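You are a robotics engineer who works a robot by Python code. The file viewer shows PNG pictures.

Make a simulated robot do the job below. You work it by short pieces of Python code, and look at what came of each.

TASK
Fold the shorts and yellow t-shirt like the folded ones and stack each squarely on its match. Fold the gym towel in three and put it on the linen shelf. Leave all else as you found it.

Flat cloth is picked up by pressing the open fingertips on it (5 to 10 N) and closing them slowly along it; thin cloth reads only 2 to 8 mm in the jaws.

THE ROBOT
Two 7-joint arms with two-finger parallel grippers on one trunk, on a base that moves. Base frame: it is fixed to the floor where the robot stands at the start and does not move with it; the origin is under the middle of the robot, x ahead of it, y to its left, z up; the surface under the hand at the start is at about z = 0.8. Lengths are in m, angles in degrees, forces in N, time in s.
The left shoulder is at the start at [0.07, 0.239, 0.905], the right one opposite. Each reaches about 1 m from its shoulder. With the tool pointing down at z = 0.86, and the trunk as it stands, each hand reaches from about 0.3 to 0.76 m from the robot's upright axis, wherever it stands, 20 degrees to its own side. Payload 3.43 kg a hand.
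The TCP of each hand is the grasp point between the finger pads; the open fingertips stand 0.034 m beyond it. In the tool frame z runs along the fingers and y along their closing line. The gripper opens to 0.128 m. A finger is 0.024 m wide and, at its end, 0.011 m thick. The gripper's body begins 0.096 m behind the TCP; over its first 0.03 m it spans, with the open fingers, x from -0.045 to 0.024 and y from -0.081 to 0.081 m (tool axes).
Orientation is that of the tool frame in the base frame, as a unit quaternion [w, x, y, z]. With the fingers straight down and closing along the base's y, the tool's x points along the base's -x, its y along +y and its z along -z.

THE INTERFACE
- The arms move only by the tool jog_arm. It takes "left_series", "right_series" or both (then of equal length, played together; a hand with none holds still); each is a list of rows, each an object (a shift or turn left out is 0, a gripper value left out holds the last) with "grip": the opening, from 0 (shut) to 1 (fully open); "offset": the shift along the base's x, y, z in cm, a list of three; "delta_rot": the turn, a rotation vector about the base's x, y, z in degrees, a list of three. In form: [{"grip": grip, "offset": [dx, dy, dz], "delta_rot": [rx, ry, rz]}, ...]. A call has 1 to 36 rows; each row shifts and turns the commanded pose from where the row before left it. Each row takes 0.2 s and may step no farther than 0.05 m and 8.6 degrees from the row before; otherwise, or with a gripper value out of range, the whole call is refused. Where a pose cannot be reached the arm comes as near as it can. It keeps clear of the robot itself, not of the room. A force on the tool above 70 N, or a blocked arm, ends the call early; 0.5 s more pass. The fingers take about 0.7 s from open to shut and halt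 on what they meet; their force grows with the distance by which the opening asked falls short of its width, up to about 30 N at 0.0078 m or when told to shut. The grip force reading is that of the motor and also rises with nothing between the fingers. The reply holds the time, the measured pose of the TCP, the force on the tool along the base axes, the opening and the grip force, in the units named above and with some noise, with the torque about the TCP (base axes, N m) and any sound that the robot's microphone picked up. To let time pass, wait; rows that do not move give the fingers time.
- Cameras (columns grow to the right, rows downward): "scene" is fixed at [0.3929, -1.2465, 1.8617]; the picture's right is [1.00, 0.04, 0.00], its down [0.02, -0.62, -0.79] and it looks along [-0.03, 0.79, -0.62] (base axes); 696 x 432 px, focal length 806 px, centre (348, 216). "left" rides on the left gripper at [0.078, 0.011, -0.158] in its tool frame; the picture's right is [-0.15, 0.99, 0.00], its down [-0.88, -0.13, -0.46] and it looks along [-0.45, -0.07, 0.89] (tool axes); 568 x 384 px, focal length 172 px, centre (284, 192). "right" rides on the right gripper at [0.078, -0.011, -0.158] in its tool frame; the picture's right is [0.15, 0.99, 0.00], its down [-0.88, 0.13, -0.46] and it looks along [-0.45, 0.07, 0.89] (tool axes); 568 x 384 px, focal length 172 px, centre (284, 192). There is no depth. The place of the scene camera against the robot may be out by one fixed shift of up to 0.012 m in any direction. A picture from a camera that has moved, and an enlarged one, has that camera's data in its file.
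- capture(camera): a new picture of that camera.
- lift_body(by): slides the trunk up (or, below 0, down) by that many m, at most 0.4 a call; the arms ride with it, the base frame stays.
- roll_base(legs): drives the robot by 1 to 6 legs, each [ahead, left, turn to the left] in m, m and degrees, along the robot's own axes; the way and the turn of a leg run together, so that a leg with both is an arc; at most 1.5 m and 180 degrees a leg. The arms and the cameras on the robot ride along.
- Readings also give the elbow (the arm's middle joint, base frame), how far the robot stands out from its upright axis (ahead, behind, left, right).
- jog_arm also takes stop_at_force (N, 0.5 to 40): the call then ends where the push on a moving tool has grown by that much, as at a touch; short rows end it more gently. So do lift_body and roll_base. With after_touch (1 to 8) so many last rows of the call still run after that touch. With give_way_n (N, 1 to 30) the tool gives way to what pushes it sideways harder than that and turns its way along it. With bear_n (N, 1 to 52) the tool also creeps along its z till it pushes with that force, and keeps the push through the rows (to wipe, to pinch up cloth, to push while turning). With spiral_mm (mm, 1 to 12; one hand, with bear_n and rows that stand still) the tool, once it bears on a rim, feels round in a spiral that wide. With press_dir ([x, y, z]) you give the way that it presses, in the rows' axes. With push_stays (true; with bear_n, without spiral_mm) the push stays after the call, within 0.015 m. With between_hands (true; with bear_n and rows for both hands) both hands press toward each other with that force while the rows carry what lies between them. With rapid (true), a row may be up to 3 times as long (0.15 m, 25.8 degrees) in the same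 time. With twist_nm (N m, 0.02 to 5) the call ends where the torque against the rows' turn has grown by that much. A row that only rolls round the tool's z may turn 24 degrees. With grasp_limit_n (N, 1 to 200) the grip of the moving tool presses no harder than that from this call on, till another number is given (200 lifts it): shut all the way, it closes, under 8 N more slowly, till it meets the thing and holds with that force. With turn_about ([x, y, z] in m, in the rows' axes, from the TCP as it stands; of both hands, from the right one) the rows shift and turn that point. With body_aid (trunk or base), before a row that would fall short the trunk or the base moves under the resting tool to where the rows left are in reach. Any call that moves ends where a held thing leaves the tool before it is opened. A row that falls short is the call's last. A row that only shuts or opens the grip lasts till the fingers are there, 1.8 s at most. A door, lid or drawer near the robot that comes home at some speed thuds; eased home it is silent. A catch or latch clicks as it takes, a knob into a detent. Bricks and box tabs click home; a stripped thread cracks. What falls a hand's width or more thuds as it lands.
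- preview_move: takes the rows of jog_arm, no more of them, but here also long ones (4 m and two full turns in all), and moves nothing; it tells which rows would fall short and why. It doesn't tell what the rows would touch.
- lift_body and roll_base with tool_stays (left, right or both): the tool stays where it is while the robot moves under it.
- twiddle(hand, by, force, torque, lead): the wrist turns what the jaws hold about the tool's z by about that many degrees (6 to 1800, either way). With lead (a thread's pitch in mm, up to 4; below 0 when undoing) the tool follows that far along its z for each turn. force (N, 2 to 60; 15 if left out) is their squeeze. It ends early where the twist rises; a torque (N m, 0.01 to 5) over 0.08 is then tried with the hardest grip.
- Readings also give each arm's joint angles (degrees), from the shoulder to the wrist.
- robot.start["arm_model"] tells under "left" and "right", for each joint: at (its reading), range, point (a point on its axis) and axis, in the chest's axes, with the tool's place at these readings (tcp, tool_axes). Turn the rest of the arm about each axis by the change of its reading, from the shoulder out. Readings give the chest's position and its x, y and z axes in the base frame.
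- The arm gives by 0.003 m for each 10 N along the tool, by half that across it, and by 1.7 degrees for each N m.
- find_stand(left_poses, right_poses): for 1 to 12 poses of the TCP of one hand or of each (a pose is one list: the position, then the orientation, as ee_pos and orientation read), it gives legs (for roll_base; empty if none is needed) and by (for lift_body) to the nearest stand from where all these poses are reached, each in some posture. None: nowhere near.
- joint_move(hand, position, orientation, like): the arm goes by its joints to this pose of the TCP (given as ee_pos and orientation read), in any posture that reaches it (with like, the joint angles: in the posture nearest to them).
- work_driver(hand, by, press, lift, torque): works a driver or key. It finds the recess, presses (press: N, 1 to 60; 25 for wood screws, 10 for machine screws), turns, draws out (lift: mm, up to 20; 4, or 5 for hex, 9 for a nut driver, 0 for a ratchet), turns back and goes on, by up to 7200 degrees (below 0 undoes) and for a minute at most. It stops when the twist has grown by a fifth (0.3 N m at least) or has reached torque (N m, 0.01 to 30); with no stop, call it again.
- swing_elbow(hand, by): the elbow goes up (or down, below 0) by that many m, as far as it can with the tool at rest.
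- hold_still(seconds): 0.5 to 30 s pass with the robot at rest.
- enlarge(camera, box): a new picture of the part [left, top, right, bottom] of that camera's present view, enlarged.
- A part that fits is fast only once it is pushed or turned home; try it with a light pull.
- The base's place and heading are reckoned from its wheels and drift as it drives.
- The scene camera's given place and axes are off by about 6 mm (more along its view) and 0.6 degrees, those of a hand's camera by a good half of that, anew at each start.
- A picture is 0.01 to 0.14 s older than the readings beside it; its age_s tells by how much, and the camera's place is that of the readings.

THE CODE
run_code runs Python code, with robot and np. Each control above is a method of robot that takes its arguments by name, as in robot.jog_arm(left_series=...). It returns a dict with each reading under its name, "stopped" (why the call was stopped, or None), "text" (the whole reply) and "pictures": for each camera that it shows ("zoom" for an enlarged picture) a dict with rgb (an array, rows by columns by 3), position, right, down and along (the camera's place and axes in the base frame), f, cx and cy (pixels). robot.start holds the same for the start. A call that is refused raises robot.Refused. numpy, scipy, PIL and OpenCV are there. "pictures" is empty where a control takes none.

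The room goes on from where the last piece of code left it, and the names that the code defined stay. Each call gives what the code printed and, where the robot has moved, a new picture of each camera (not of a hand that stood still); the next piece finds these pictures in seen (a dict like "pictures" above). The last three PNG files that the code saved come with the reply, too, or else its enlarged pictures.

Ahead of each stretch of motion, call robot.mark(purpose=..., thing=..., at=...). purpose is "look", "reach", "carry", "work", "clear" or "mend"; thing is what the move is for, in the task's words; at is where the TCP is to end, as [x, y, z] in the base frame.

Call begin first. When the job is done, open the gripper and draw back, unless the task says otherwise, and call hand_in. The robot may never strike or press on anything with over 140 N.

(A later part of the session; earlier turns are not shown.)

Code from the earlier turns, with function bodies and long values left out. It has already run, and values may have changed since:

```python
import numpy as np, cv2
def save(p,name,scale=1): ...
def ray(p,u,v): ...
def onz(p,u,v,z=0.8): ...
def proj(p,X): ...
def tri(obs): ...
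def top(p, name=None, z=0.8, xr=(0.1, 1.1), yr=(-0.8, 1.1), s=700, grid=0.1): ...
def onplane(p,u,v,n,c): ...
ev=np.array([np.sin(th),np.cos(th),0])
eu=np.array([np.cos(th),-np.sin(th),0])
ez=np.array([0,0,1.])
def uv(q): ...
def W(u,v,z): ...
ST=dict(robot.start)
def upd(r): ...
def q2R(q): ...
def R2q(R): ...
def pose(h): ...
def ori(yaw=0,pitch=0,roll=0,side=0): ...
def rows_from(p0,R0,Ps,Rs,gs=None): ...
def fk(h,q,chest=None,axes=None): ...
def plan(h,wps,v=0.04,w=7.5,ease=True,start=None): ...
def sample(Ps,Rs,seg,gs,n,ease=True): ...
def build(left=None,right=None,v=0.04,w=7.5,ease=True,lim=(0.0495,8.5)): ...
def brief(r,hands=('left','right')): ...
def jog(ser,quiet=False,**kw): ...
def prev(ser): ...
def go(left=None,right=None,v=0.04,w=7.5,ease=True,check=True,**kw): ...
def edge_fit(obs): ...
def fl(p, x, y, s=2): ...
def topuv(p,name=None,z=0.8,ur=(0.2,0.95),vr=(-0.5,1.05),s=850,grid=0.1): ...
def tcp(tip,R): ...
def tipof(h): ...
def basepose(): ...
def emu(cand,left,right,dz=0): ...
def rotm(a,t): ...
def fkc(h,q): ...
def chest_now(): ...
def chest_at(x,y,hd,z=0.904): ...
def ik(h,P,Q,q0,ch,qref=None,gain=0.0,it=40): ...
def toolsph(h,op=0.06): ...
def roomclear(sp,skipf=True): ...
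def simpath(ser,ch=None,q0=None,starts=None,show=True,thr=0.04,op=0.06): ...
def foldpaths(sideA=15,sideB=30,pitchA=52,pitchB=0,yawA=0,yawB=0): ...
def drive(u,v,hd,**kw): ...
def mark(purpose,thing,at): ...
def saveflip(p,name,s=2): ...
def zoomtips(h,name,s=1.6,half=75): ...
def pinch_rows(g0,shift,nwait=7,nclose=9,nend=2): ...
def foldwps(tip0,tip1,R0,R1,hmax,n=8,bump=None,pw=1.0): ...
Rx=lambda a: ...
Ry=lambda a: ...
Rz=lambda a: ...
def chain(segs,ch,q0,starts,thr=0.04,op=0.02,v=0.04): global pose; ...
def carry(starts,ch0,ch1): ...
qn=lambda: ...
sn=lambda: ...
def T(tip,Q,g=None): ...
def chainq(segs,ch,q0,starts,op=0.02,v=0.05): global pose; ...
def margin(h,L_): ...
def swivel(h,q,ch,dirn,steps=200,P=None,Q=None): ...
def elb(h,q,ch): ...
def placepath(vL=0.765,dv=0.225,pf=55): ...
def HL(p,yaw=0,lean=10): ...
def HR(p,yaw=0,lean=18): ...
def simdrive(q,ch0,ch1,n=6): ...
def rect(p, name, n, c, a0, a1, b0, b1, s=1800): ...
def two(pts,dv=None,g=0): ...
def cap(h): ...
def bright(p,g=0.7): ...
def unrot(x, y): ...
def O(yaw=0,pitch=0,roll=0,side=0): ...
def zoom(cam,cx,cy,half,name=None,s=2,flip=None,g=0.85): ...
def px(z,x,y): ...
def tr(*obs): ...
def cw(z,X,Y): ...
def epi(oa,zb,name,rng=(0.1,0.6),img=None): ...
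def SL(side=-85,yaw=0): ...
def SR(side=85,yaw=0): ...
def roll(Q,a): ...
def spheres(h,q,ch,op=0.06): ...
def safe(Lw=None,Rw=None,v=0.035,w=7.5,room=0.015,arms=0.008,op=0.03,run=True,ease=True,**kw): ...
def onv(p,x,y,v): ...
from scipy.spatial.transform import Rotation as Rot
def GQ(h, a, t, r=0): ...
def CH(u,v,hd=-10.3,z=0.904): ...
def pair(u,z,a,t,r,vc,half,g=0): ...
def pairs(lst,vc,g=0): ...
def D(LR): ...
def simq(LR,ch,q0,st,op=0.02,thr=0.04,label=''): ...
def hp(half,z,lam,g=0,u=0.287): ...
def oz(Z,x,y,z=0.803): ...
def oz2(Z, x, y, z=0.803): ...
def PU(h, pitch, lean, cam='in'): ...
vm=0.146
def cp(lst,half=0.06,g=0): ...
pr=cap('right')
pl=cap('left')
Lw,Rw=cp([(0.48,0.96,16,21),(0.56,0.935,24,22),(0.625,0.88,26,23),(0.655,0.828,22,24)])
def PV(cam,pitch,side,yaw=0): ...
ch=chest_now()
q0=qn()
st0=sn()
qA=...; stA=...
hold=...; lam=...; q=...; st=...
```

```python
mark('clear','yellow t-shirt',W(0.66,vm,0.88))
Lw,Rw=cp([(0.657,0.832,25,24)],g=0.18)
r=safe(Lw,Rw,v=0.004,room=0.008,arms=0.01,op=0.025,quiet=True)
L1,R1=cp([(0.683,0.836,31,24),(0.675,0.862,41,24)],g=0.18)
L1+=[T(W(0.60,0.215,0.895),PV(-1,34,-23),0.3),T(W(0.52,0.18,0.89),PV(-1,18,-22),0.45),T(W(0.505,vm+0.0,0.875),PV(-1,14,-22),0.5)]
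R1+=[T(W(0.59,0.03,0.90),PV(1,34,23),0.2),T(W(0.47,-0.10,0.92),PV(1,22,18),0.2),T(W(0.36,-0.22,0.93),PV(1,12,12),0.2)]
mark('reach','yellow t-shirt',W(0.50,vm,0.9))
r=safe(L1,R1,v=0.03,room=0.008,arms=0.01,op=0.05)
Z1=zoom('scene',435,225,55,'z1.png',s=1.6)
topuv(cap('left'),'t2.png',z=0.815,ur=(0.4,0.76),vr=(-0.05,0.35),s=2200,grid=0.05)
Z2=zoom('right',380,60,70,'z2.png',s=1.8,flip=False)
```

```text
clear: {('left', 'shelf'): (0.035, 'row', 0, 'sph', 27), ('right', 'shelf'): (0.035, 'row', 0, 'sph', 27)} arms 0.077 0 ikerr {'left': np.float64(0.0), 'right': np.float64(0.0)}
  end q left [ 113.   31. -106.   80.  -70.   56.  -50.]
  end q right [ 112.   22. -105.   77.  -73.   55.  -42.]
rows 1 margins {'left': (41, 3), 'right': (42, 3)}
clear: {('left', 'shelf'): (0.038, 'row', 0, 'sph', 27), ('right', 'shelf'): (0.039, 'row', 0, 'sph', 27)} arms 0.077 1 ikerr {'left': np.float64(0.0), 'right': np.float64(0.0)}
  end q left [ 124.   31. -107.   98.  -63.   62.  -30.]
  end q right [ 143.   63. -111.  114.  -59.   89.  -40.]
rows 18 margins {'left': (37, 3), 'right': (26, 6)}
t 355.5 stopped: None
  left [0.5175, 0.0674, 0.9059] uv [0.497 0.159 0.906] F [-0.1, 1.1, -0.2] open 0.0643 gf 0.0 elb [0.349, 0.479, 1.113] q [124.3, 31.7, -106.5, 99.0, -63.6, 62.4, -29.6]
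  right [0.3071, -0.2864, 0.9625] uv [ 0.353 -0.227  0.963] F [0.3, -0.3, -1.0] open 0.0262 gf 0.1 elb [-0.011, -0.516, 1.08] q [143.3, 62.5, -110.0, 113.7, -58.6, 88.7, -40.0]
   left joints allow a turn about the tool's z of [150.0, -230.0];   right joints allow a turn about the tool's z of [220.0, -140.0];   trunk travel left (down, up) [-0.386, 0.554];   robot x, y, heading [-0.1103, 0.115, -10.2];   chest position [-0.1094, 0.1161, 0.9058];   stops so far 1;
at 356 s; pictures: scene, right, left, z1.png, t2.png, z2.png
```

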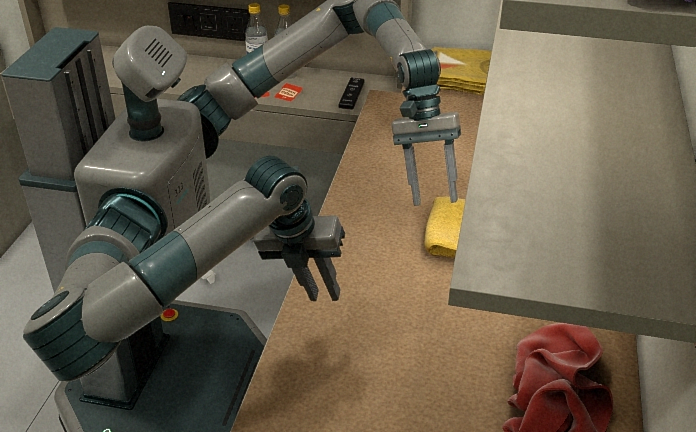

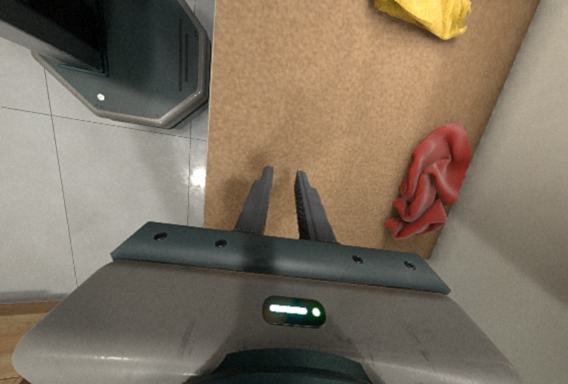

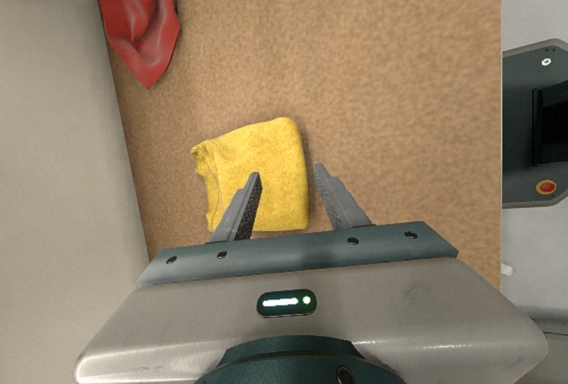

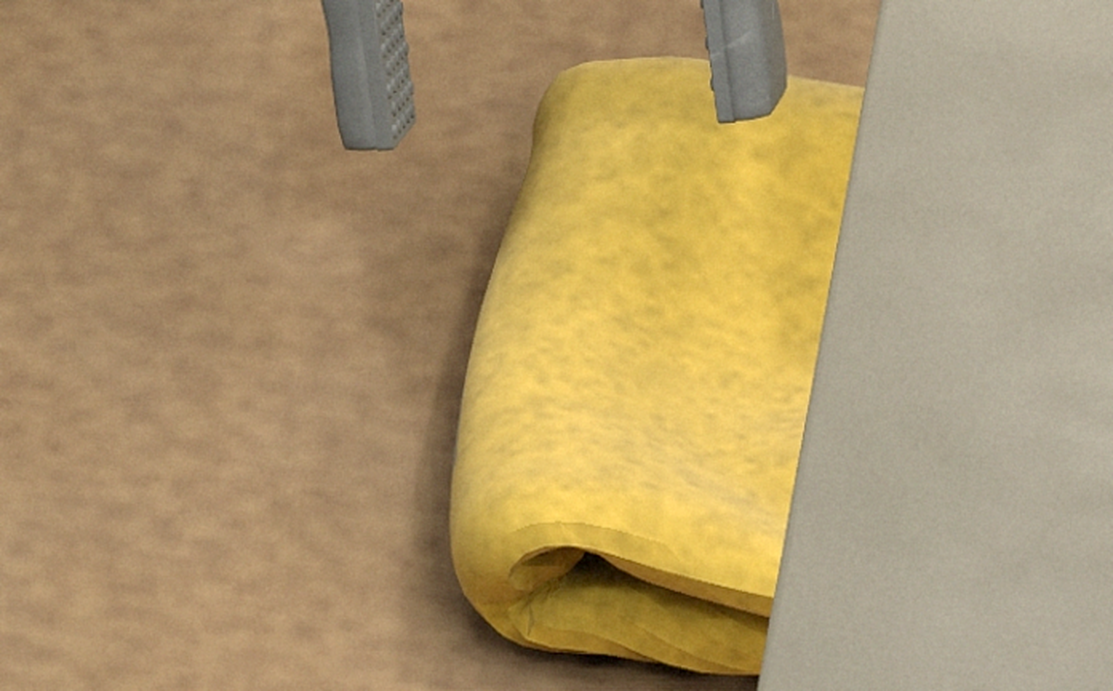

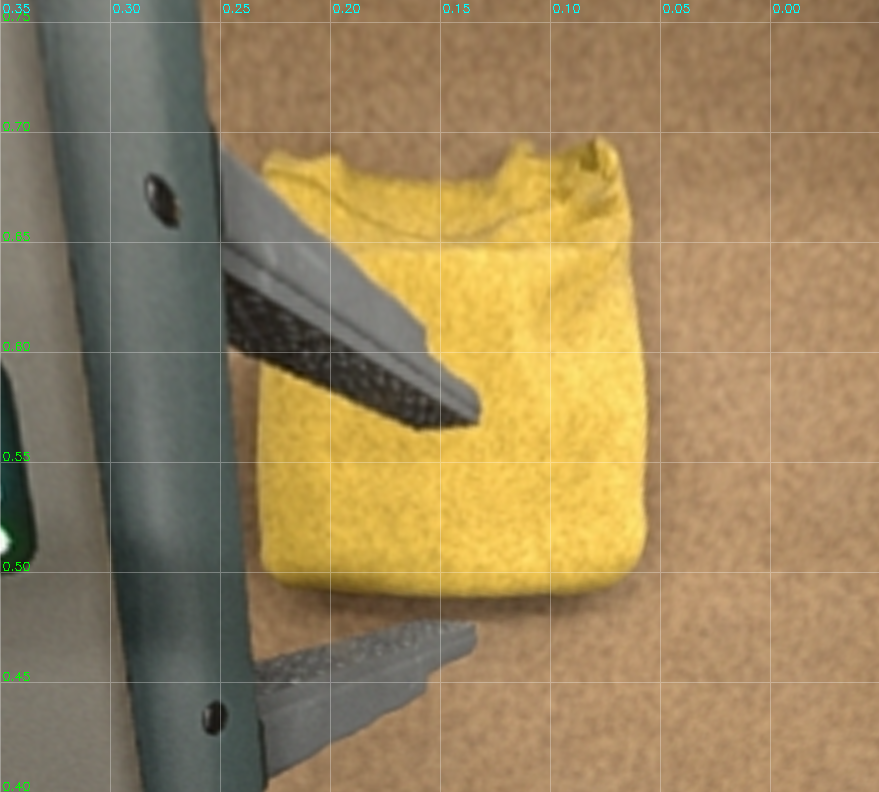

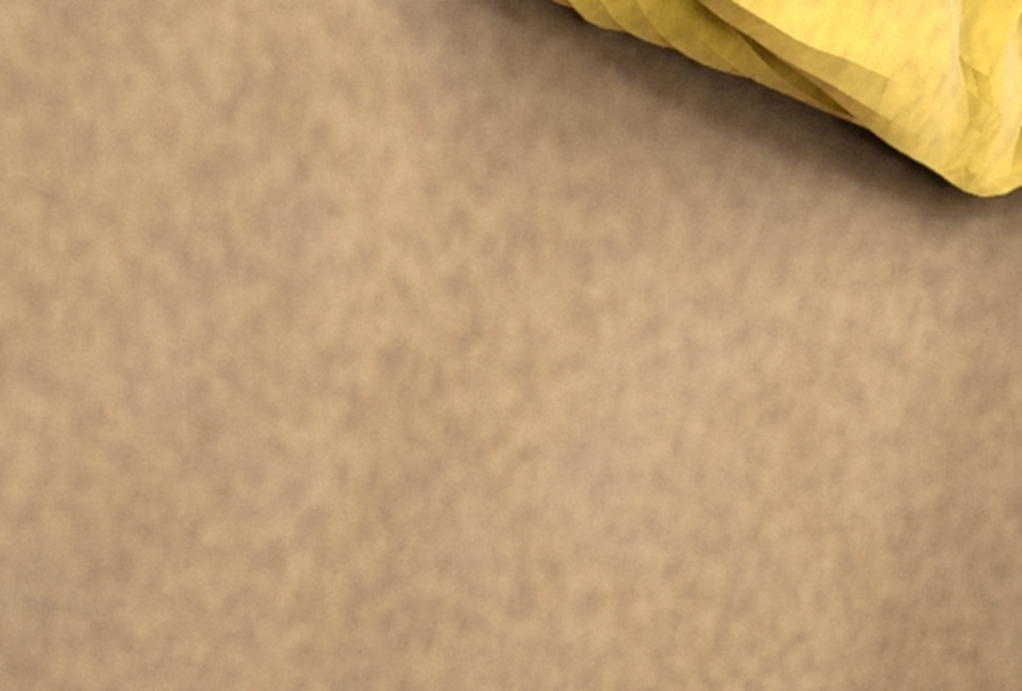

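```python
mark('reach','yellow t-shirt',W(0.51,0.153,0.845))
r=safe([T(W(0.506,0.141,0.845),PV(-1,14,-22),0.41),T(W(0.506,0.141,0.819),PV(-1,14,-22),0.41)],None,v=0.022,room=-0.01,arms=0.01,op=0.055,quiet=True)
r=jog({'left_series':pinch_rows(0.41,0.018*eu,nwait=7)},bear_n=8,press_dir=[0,0,-1])
print(uv(tipof('left')))
Z1=zoom('scene',435,225,55,'z1.png',s=1.6)
Z2=zoom('left',270,160,75,'z2.png',s=1.8,flip=False)
```

```text
clear: {} arms 0.303 0 ikerr {'left': np.float64(0.0)}
  end q left [ 120.   31. -109.  102.  -68.   57.  -27.]
rows 4 margins {'left': (38, 3)}
t 360.7 stopped: None
  left [0.5349, 0.0592, 0.8384] uv [0.516 0.154 0.838] F [-5.0, 2.6, 8.1] open 0.0077 gf 8.9 elb [0.37, 0.468, 1.082] q [118.8, 30.6, -109.5, 98.8, -67.6, 57.3, -29.8]
   left joints allow a turn about the tool's z of [140.0, -230.0];   trunk travel left (down, up) [-0.386, 0.554];   robot x, y, heading [-0.1104, 0.115, -10.2];   chest position [-0.1104, 0.1163, 0.9056];   stops so far 1;
[0.523 0.141 0.808]
at 362 s; pictures: scene, left, z1.png, z2.png
```

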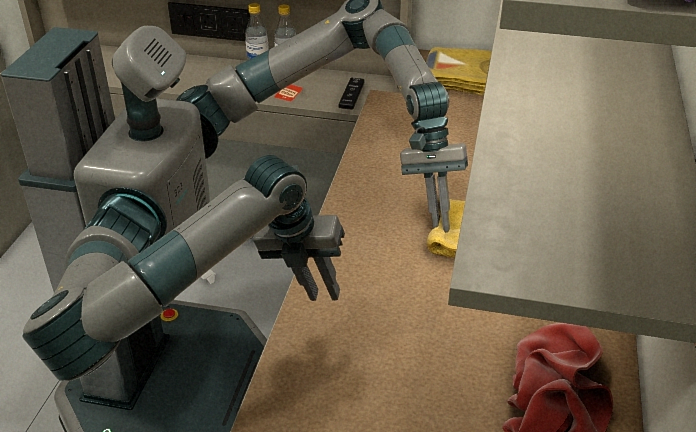

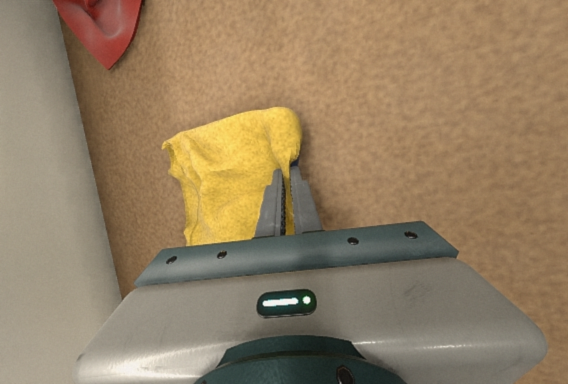

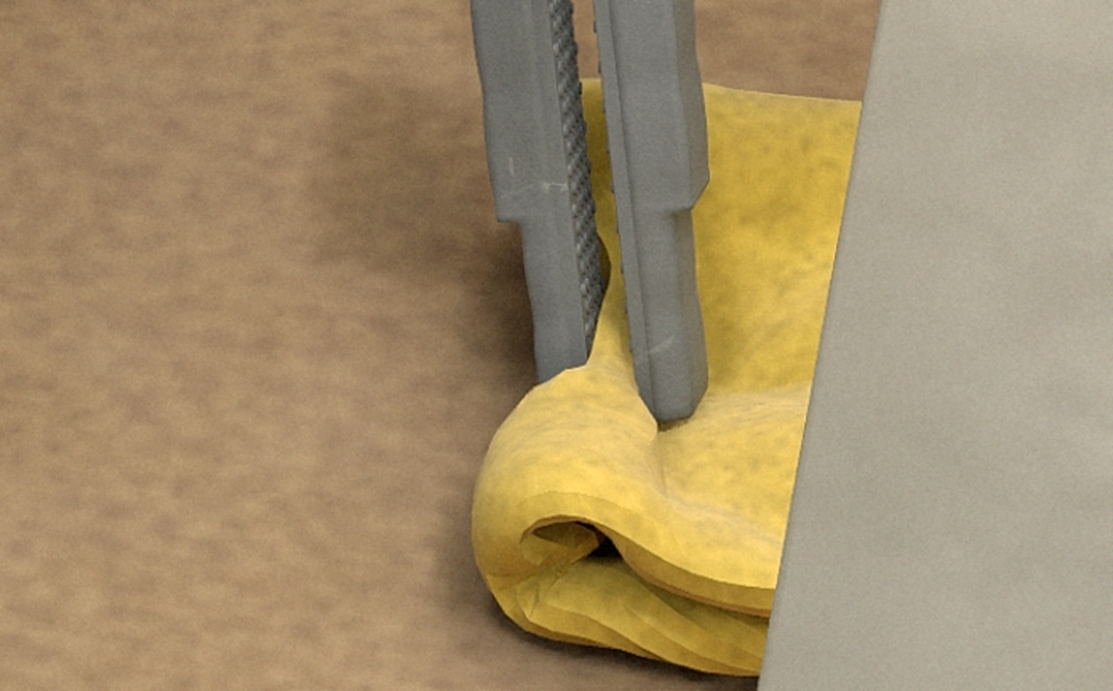

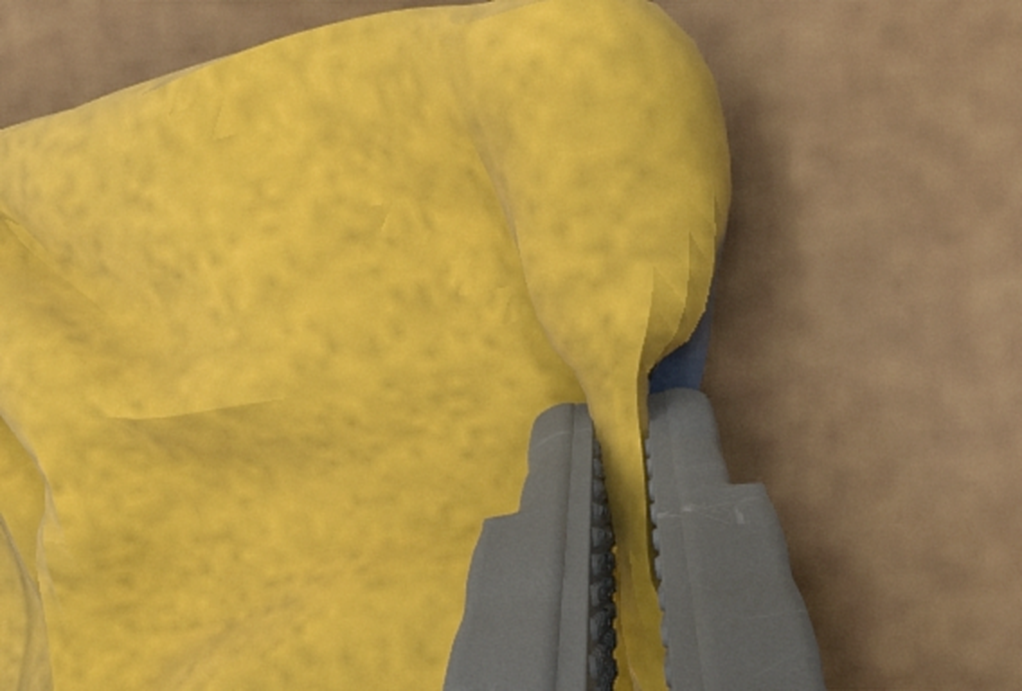

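```python
mark('carry','yellow t-shirt',W(0.42,0.85,0.88))
Lw=[T(W(0.525,0.141,0.86),PV(-1,14,-22),0),T(W(0.525,0.141,0.93),PV(-1,16,-22),0),T(W(0.50,0.145,1.0),PV(-1,14,-22),0),T(W(0.455,0.17,1.055),PV(-1,6,-22,8),0)]
r=safe(Lw,None,v=0.025,room=0.012,arms=0.01,op=0.01)
Z1=zoom('scene',420,165,70,'z1.png',s=1.6)
```

```text
clear: {('left', 'shelf'): (0.024, 'row', 6, 'sph', 13)} arms 0.3 5 ikerr {'left': np.float64(0.0)}
  end q left [ 136.   28. -101.   81.  -46.   85.  -28.]
rows 12 margins {'left': (30, 6)}
t 364.6 stopped: None
  left [0.4766, 0.0988, 1.0831] uv [0.451 0.182 1.083] F [0.4, 0.5, -0.9] open 0.0074 gf 9.2 elb [0.301, 0.468, 1.184] q [136.3, 28.9, -100.7, 82.6, -47.0, 84.7, -26.7]
   left joints allow a turn about the tool's z of [160.0, -220.0];   trunk travel left (down, up) [-0.386, 0.554];   robot x, y, heading [-0.1103, 0.115, -10.2];   chest position [-0.1095, 0.1161, 0.9053];   stops so far 1;
at 365 s; pictures: scene, left, z1.png
```

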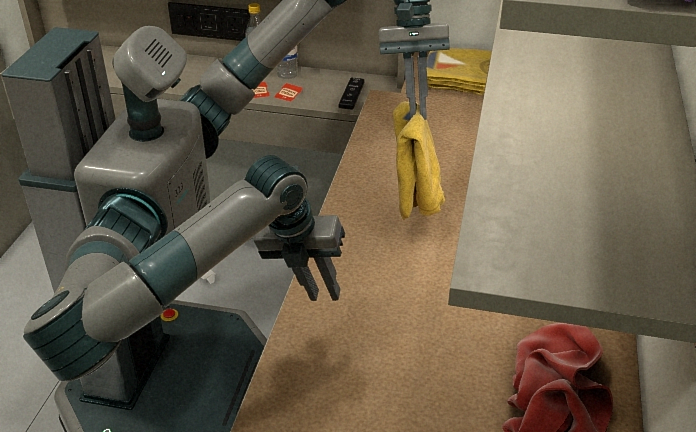

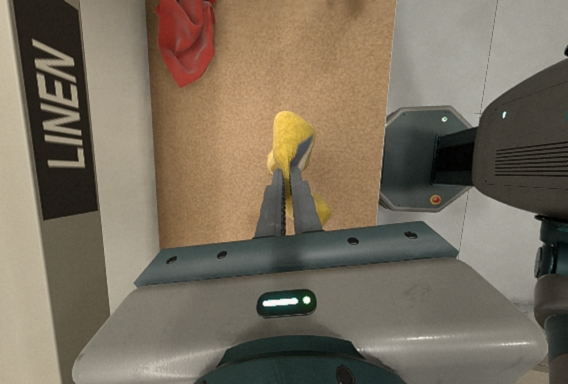

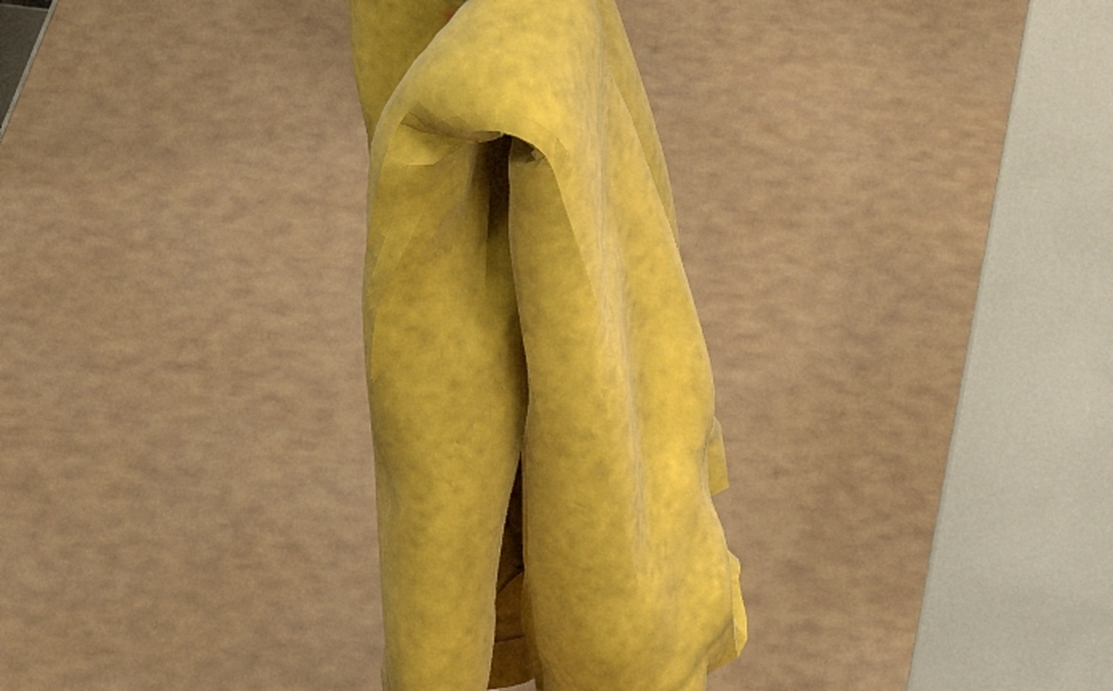

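```python
ch1=CH(-0.06,0.03,15,0.905)
simdrive(qn(),chest_now(),ch1)
st=carry(sn(),chest_now(),ch1)
print(uv(st['left'][0]),uv(st['right'][0]))
lam=22
LW=[T(W(0.43,0.48,1.07),PV(-1,0,-lam,80),0),T(W(0.44,0.63,1.075),PV(-1,-12,-lam,130),0),T(W(0.47,0.77,1.08),PV(1,30,lam,-15),0),T(W(0.51,0.85,1.075),PV(1,48,lam,0),0)]
q,s_=simq((LW,None),ch1,qn(),st,thr=0.06)
```

```text
drive {('right', 'shelf'): (0.013, 1.0, 25)}
[0.427 0.356 1.083] [ 0.513 -0.056  0.963]
 | l n23 e0.000 mg(12, 3) j6 q[136, 37, -135, 51, -62, 52, 80] el[-0.07, 0.6, 1.15] arms0.33 {'l:board': (0.027, 22, 28)}
at 365 s; pictures: none, as the robot has not moved
```

```python
r=safe([T(W(0.43,0.25,1.065),PV(-1,3,-22,45),0)],[T(W(0.285,-0.29,0.94),PV(1,8,8),0.2)],v=0.035,room=0.012,arms=0.01,op=0.02,quiet=True)
simdrive(qn(),chest_now(),ch1)
drive(-0.06,0.03,15)
print(uv(tipof('left')))
LW=[T(W(0.40,0.55,1.07),PV(-1,-4,-lam,105),0),T(W(0.43,0.68,1.075),PV(-1,-16,-lam,140),0),T(W(0.47,0.78,1.08),PV(1,32,lam,-13),0),T(W(0.51,0.845,1.075),PV(1,48,lam,0),0)]
r=safe(LW,None,v=0.035,room=0.015,arms=0.01,op=0.01)
Z1=zoom('scene',450,55,55,'z1.png',s=1.6)
```

```text
clear: {} arms 0.329 3 ikerr {'left': np.float64(0.0), 'right': np.float64(0.0)}
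  end q left [ 148.   35. -111.   92.  -50.   83.    8.]
  end q right [ 150.   71. -110.  116.  -56.  103.  -41.]
rows 6 margins {'left': (22, 1), 'right': (12, 6)}
drive {('right', 'shelf'): (0.032, 1.0, 25)}
t 370.4 stopped: None
  left [0.4325, 0.3435, 1.0971] uv [0.364 0.415 1.097] F [-0.1, 0.8, -0.4] open 0.007 gf 7.5 elb [0.086, 0.564, 1.21] q [148.0, 35.8, -110.1, 92.8, -50.1, 83.0, 8.5]
  right [0.4414, -0.2258, 0.9737] uv [ 0.475 -0.143  0.974] F [0.3, 0.1, -0.7] open 0.0262 gf 0.0 elb [0.27, -0.525, 1.047] q [148.8, 70.7, -107.8, 116.2, -55.8, 104.0, -40.5]
   trunk travel left (down, up) [-0.387, 0.553];   robot x, y, heading [-0.0572, 0.0408, 15.2];   chest position [-0.0545, 0.0433, 0.9061];   stops so far 1;
base uv [-0.064  0.03   0.   ]
[0.377 0.413 1.066]
clear: {('left', 'board'): (0.031, 'row', 17, 'sph', 28)} arms 0.329 2 ikerr {'left': np.float64(0.0)}
  end q left [ 136.   37. -134.   52.  -63.   52.   82.]
rows 18 margins {'left': (13, 3)}
t 374.6 stopped: None
  left [0.6284, 0.7321, 1.0954] uv [0.487 0.833 1.095] F [0.3, 0.0, 0.4] open 0.007 gf 7.3 elb [0.136, 0.605, 1.135] q [134.1, 39.7, -124.7, 53.9, -72.3, 55.4, 84.5]
   left joints allow a turn about the tool's z of [250.0, -90.0];   trunk travel left (down, up) [-0.387, 0.553];   robot x, y, heading [-0.057, 0.0406, 15.2];   chest position [-0.0534, 0.0438, 0.9063];   stops so far 1;
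at 375 s; pictures: scene, right, left, z1.png
```

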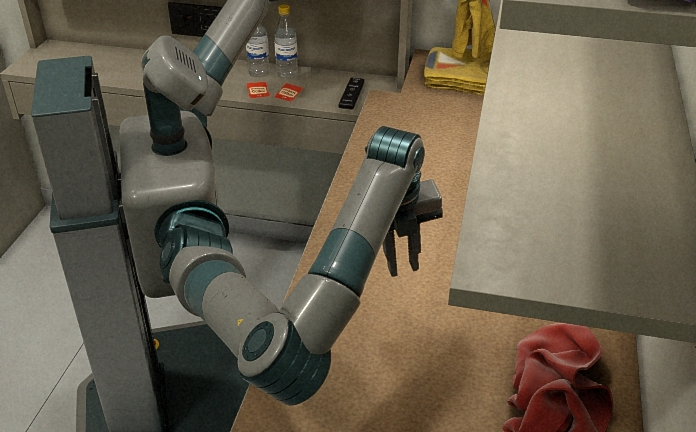

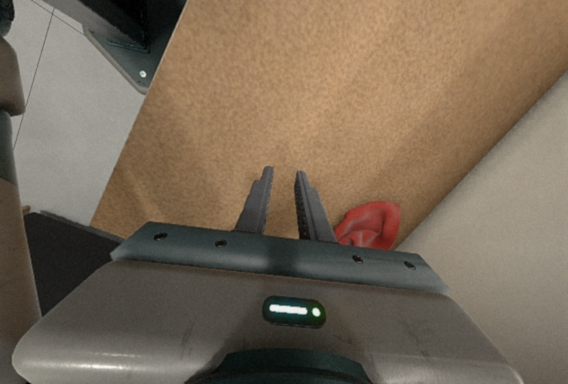

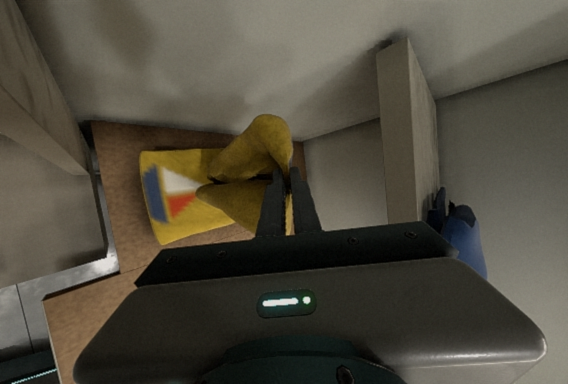

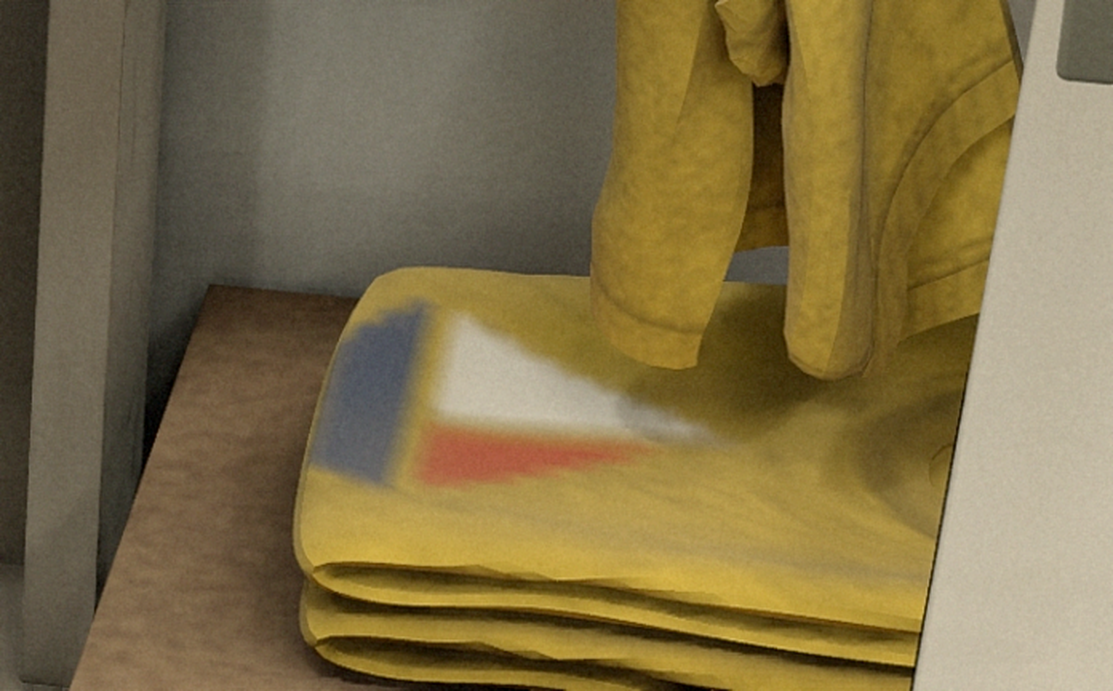

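```python
Z2=zoom('left',215,180,90,'z2.png',s=2,flip=False)
Z3=zoom('scene',462,40,42,'z3.png',s=1.6)
topuv(cap('left'),'t2.png',z=0.832,ur=(0.3,0.7),vr=(0.68,1.02),s=2400,grid=0.02)
print(uv(tipof('left')),uv(Z2['position']))
```

```text
[0.511 0.846 1.074] [0.365 0.845 1.221]
at 377 s; pictures: z2.png, z3.png, t2.png
```

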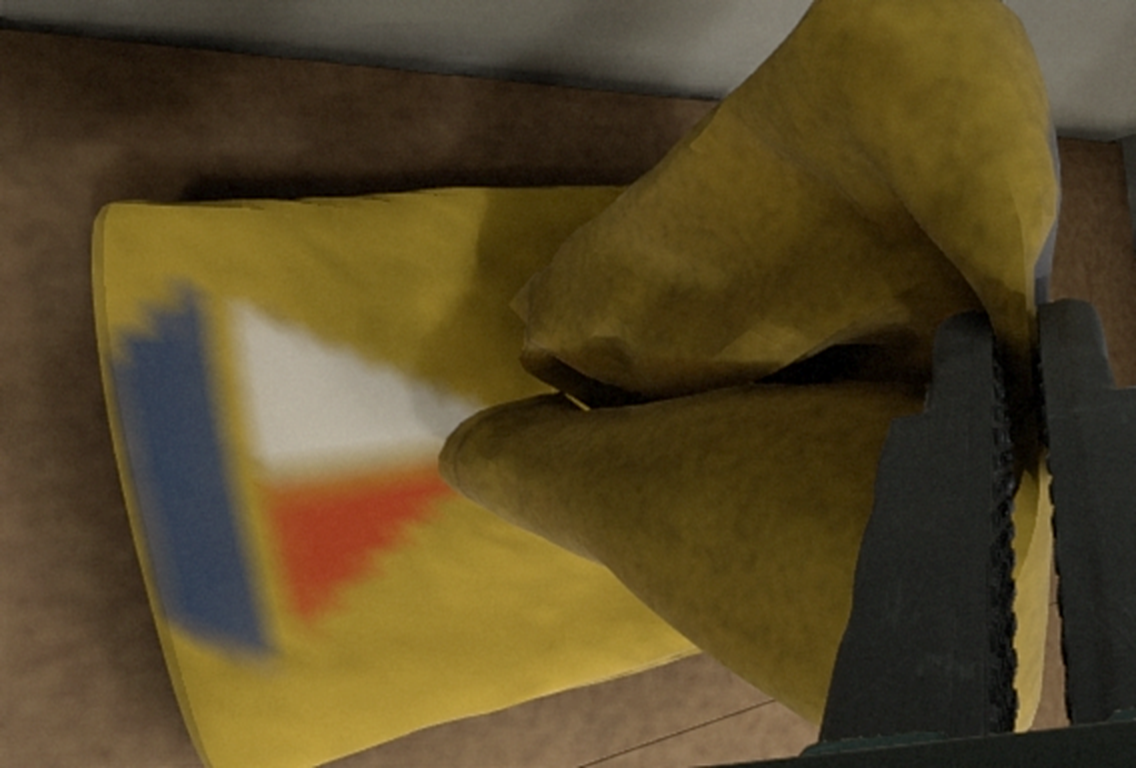

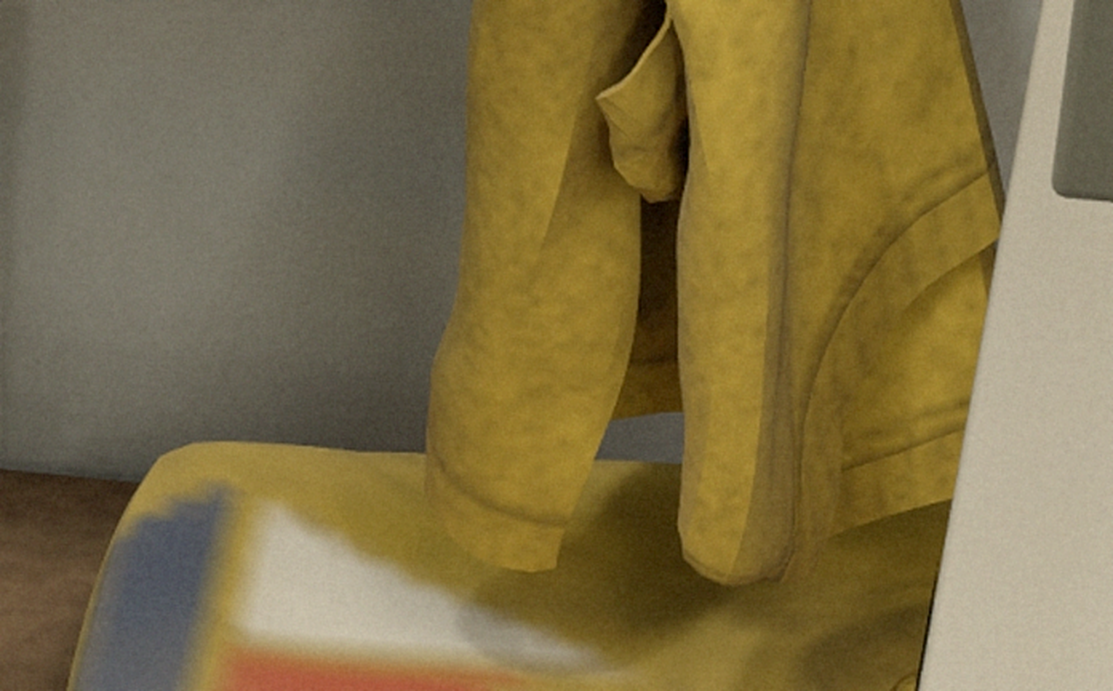

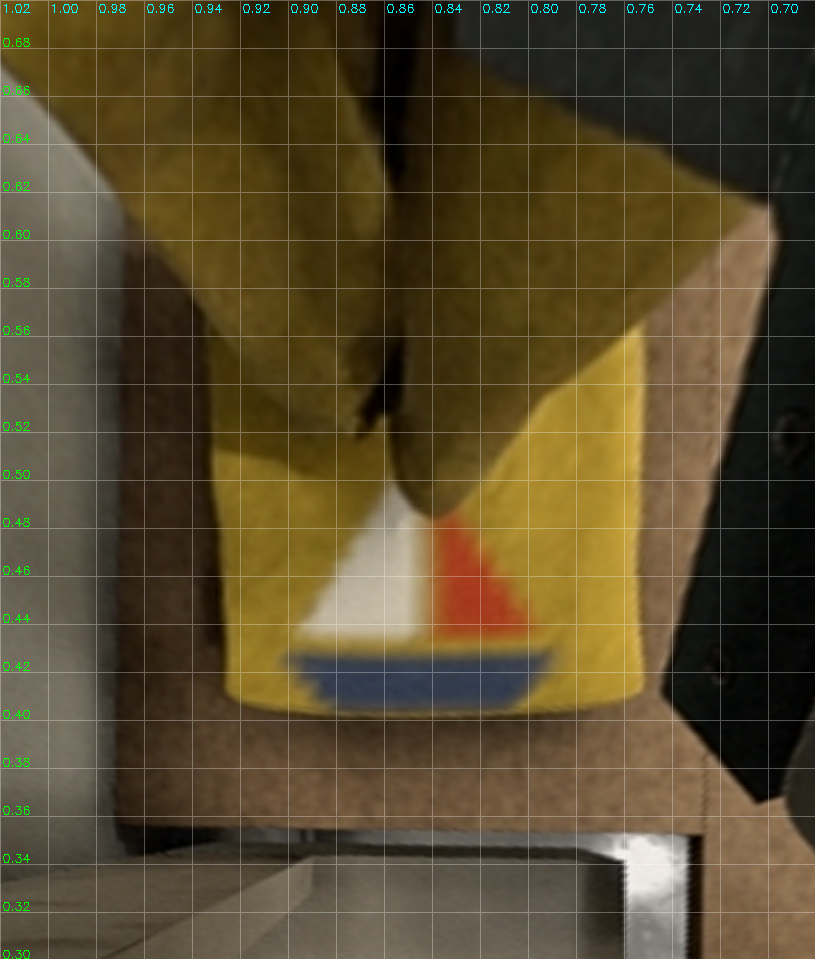

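```python
mark('carry','yellow t-shirt',W(0.47,0.83,1.11))
r=safe([T(W(0.475,0.84,1.08),PV(1,18,lam,0),0),T(W(0.455,0.84,1.08),PV(1,0,lam,0),0)],None,v=0.035,room=0.012,arms=0.01,op=0.01)
Z2=zoom('left',284,160,100,'z2.png',s=2,flip=False)
Z3=zoom('scene',455,45,45,'z3.png',s=1.6)
```

```text
clear: {('left', 'board'): (0.035, 'row', 0, 'sph', 28)} arms 0.329 0 ikerr {'left': np.float64(0.079)}
  end q left [ 123.   14. -132.    7.  -70.  100.   48.]
rows 8 margins {'left': (0, 4)}
NOT MOVED left hand would fall short: row 4, 5, 6, 7, 8 (row 4: the arm is stretched; short by 0.003 m and 4.0 degrees; the last pose is in reach with the trunk moved by 0.2 m; with body_aid the robot looks for a place from which the rows are in reach) 0.32890026100540953 0.035 0.07911416529025264
at 377 s; pictures: scene, z2.png, z3.png
```

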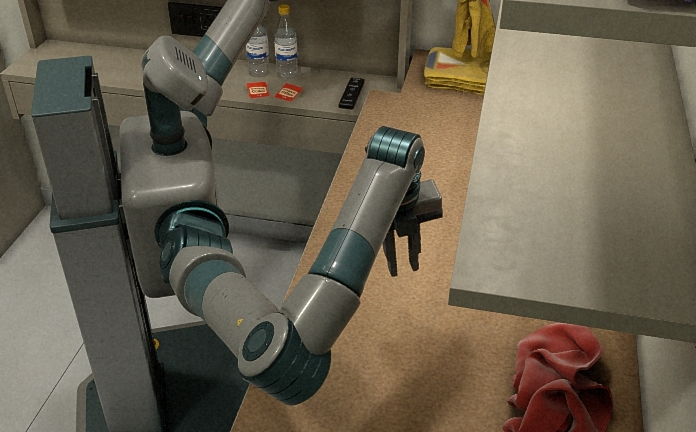

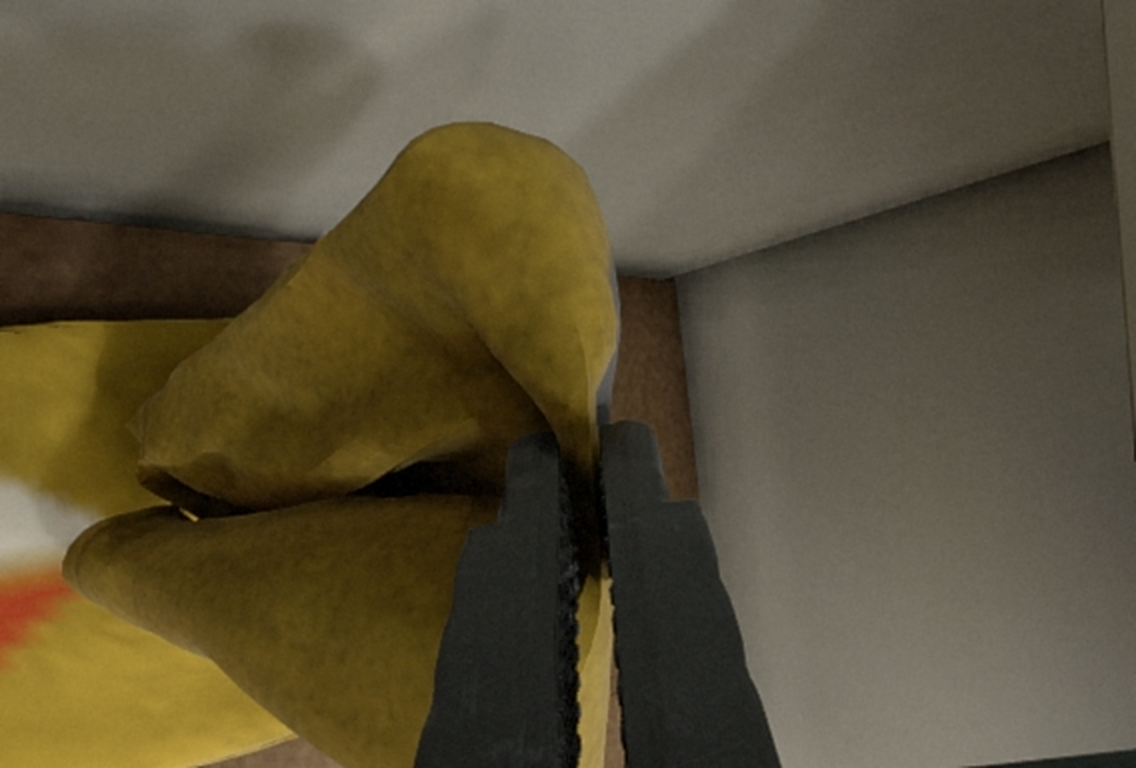

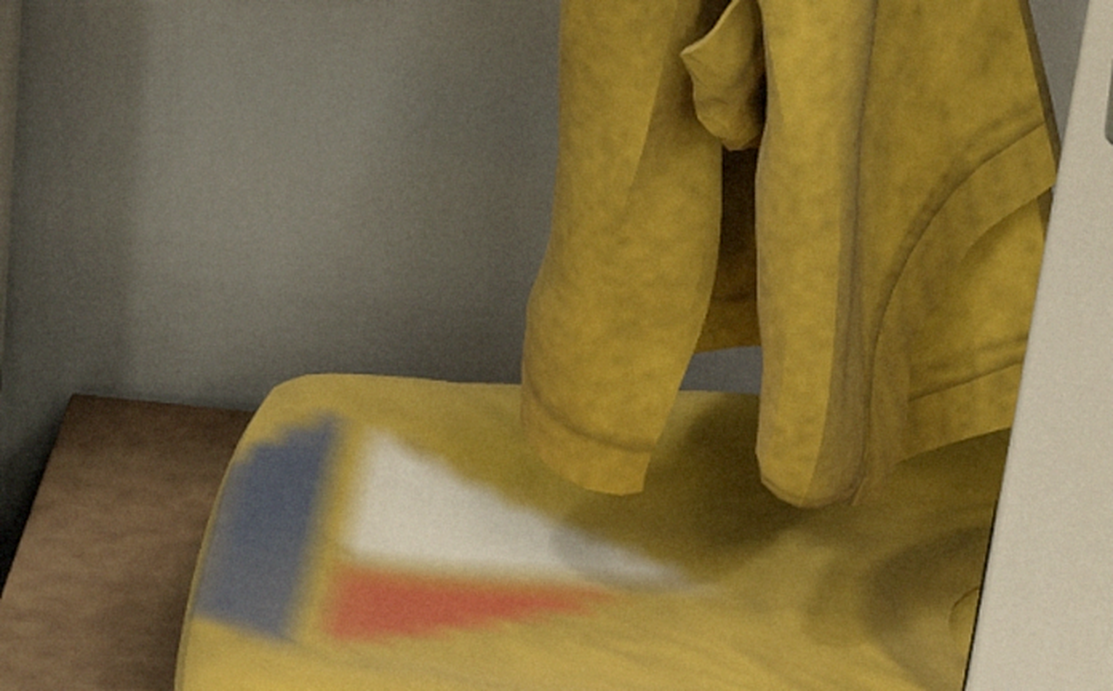

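```python
for (ub,vb,hd,zc) in [(-0.064,0.03,15.2,1.07),(-0.064,0.03,15.2,1.13),(-0.02,0.08,15.2,1.07),(-0.02,0.10,20,1.05)]:
    print('==',ub,vb,hd,zc)
    ch1=CH(ub,vb,hd,zc); st=dict(sn()); st['right']=carry(sn(),chest_now(),ch1)['right']; q=qn()
    simdrive(qn(),chest_now(),ch1)
    q,st=simq(([T(W(0.475,0.84,1.08),PV(1,18,lam,0),0),T(W(0.44,0.84,1.08),PV(1,-8,lam,0),0)],None),ch1,q,st,thr=0.06)
    q,st=simq(([T(W(0.50,0.84,1.07),PV(1,15,lam,0),0),T(W(0.545,0.84,1.05),PV(1,28,lam,0),0),T(W(0.53,0.84,1.0),PV(1,28,lam,0),0),T(W(0.48,0.84,0.92),PV(1,28,lam,0),0),T(W(0.425,0.84,0.85),PV(1,18,lam,0),0)],None),ch1,q,st,thr=0.06)
```

```text
== -0.064 0.03 15.2 1.07
drive {('left', 'shelf'): (0.045, 0.2, 5), ('left', 'board'): (0.03, 0.0, 28), ('right', 'shelf'): (0.027, 0.4, 23)}
 | l n9 e0.022 mg(0, 4) j19 q[111, 13, -136, 4, -71, 98, 46] el[0.13, 0.55, 1.2] arms0.33 {'l:shelf': (0.05, 7, 23), 'l:board': (0.035, 0, 28)}
 | l n12 e0.017 mg(2, 4) j13 q[116, 46, -136, 75, -89, 52, 98] el[-0.09, 0.66, 1.19] arms0.33 {'l:shelf': (0.019, 5, 23), 'l:board': (0.042, 11, 28)}
== -0.064 0.03 15.2 1.13
drive {('left', 'shelf'): (0.045, 0.2, 5), ('left', 'board'): (0.03, 0.0, 28), ('right', 'shelf'): (0.027, 0.2, 23)}
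 | l n9 e0.002 mg(8, 4) j14 q[108, 16, -135, 10, -70, 94, 51] el[0.12, 0.56, 1.24] arms0.33 {'l:shelf': (0.04, 8, 23), 'l:board': (0.035, 0, 28)}
 | l n12 e0.000 mg(11, 3) j11 q[110, 46, -136, 75, -93, 48, 101] el[-0.08, 0.67, 1.22] arms0.33 {'l:shelf': (0.019, 5, 23), 'l:board': (0.042, 11, 28)}
== -0.02 0.08 15.2 1.07
drive {('left', 'shelf'): (0.027, 0.6, 5), ('left', 'board'): (0.023, 0.4, 28), ('right', 'shelf'): (0.002, 0.6, 23), ('left', 'tv'): (0.045, 1.0, 43)}
 | l n9 e0.000 mg(11, 3) j7 q[126, 27, -136, 48, -73, 95, 71] el[0.05, 0.64, 1.29] arms0.33 {'l:shelf': (0.039, 8, 23), 'l:tv': (0.046, 0, 46), 'l:board': (0.035, 0, 28)}
 | l n12 e0.000 mg(11, 3) j8 q[121, 52, -136, 92, -99, 57, 110] el[-0.1, 0.72, 1.19] arms0.33 {'l:shelf': (0.019, 5, 23), 'l:tv': (0.024, 11, 46), 'l:board': (0.042, 11, 28)}
== -0.02 0.1 20 1.05
drive {('left', 'shelf'): (0.05, 0.2, 5), ('left', 'board'): (-0.026, 0.8, 28), ('right', 'shelf'): (-0.008, 0.6, 23), ('left', 'tv'): (-0.009, 1.0, 43), ('left', 'lwall'): (0.014, 1.0, 28)}
 | l n9 e0.000 mg(11, 3) j8 q[125, 18, -136, 41, -68, 96, 68] el[0.05, 0.63, 1.27] arms0.33 {'l:shelf': (0.039, 8, 23), 'l:tv': (0.049, 0, 45), 'l:board': (0.035, 0, 28)}
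 | l n12 e0.000 mg(11, 3) j8 q[121, 43, -136, 91, -95, 55, 111] el[-0.1, 0.72, 1.2] arms0.33 {'l:shelf': (0.019, 5, 23), 'l:tv': (0.025, 11, 46), 'l:board': (0.042, 11, 28)}
at 377 s; pictures: none, as the robot has not moved
```

```python
mark('carry','yellow t-shirt',W(0.43,0.82,1.11))
upd(robot.lift_body(by=0.21,tool_stays='both'))
print(ST['stopped'],ST['chest position'],uv(tipof('left')),uv(tipof('right')),uv(ST['left_elbow']),uv(ST['right_elbow']))
r=safe([T(W(0.47,0.838,1.08),PV(1,18,lam,0),0),T(W(0.425,0.83,1.08),PV(1,-6,lam,0),0)],None,v=0.035,room=0.012,arms=0.01,op=0.01)
Z2=zoom('left',284,160,100,'z2.png',s=2,flip=False)
Z3=zoom('scene',445,45,45,'z3.png',s=1.6)
```

```text
None [-0.0529, 0.0439, 1.1152] [0.511 0.846 1.073] [ 0.478 -0.137  0.939] [-0.005  0.663  1.281] [ 0.349 -0.504  1.162]
clear: {('left', 'board'): (0.035, 'row', 0, 'sph', 28)} arms 0.329 1 ikerr {'left': np.float64(0.0)}
  end q left [ 119.   25. -136.   38.  -72.   90.   66.]
rows 9 margins {'left': (11, 3)}
t 383.9 stopped: None
  left [0.5667, 0.7269, 1.1128] uv [0.428 0.817 1.113] F [-0.1, -1.2, 0.4] open 0.0067 gf 7.2 elb [0.245, 0.556, 1.282] q [117.8, 28.0, -125.0, 40.1, -81.4, 93.7, 67.6]
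   left joints allow a turn about the tool's z of [240.0, -100.0];   trunk travel left (down, up) [-0.597, 0.343];   robot x, y, heading [-0.057, 0.0406, 15.2];   chest position [-0.0523, 0.0436, 1.116];   stops so far 1;
at 385 s; pictures: scene, left, z2.png, z3.png
```

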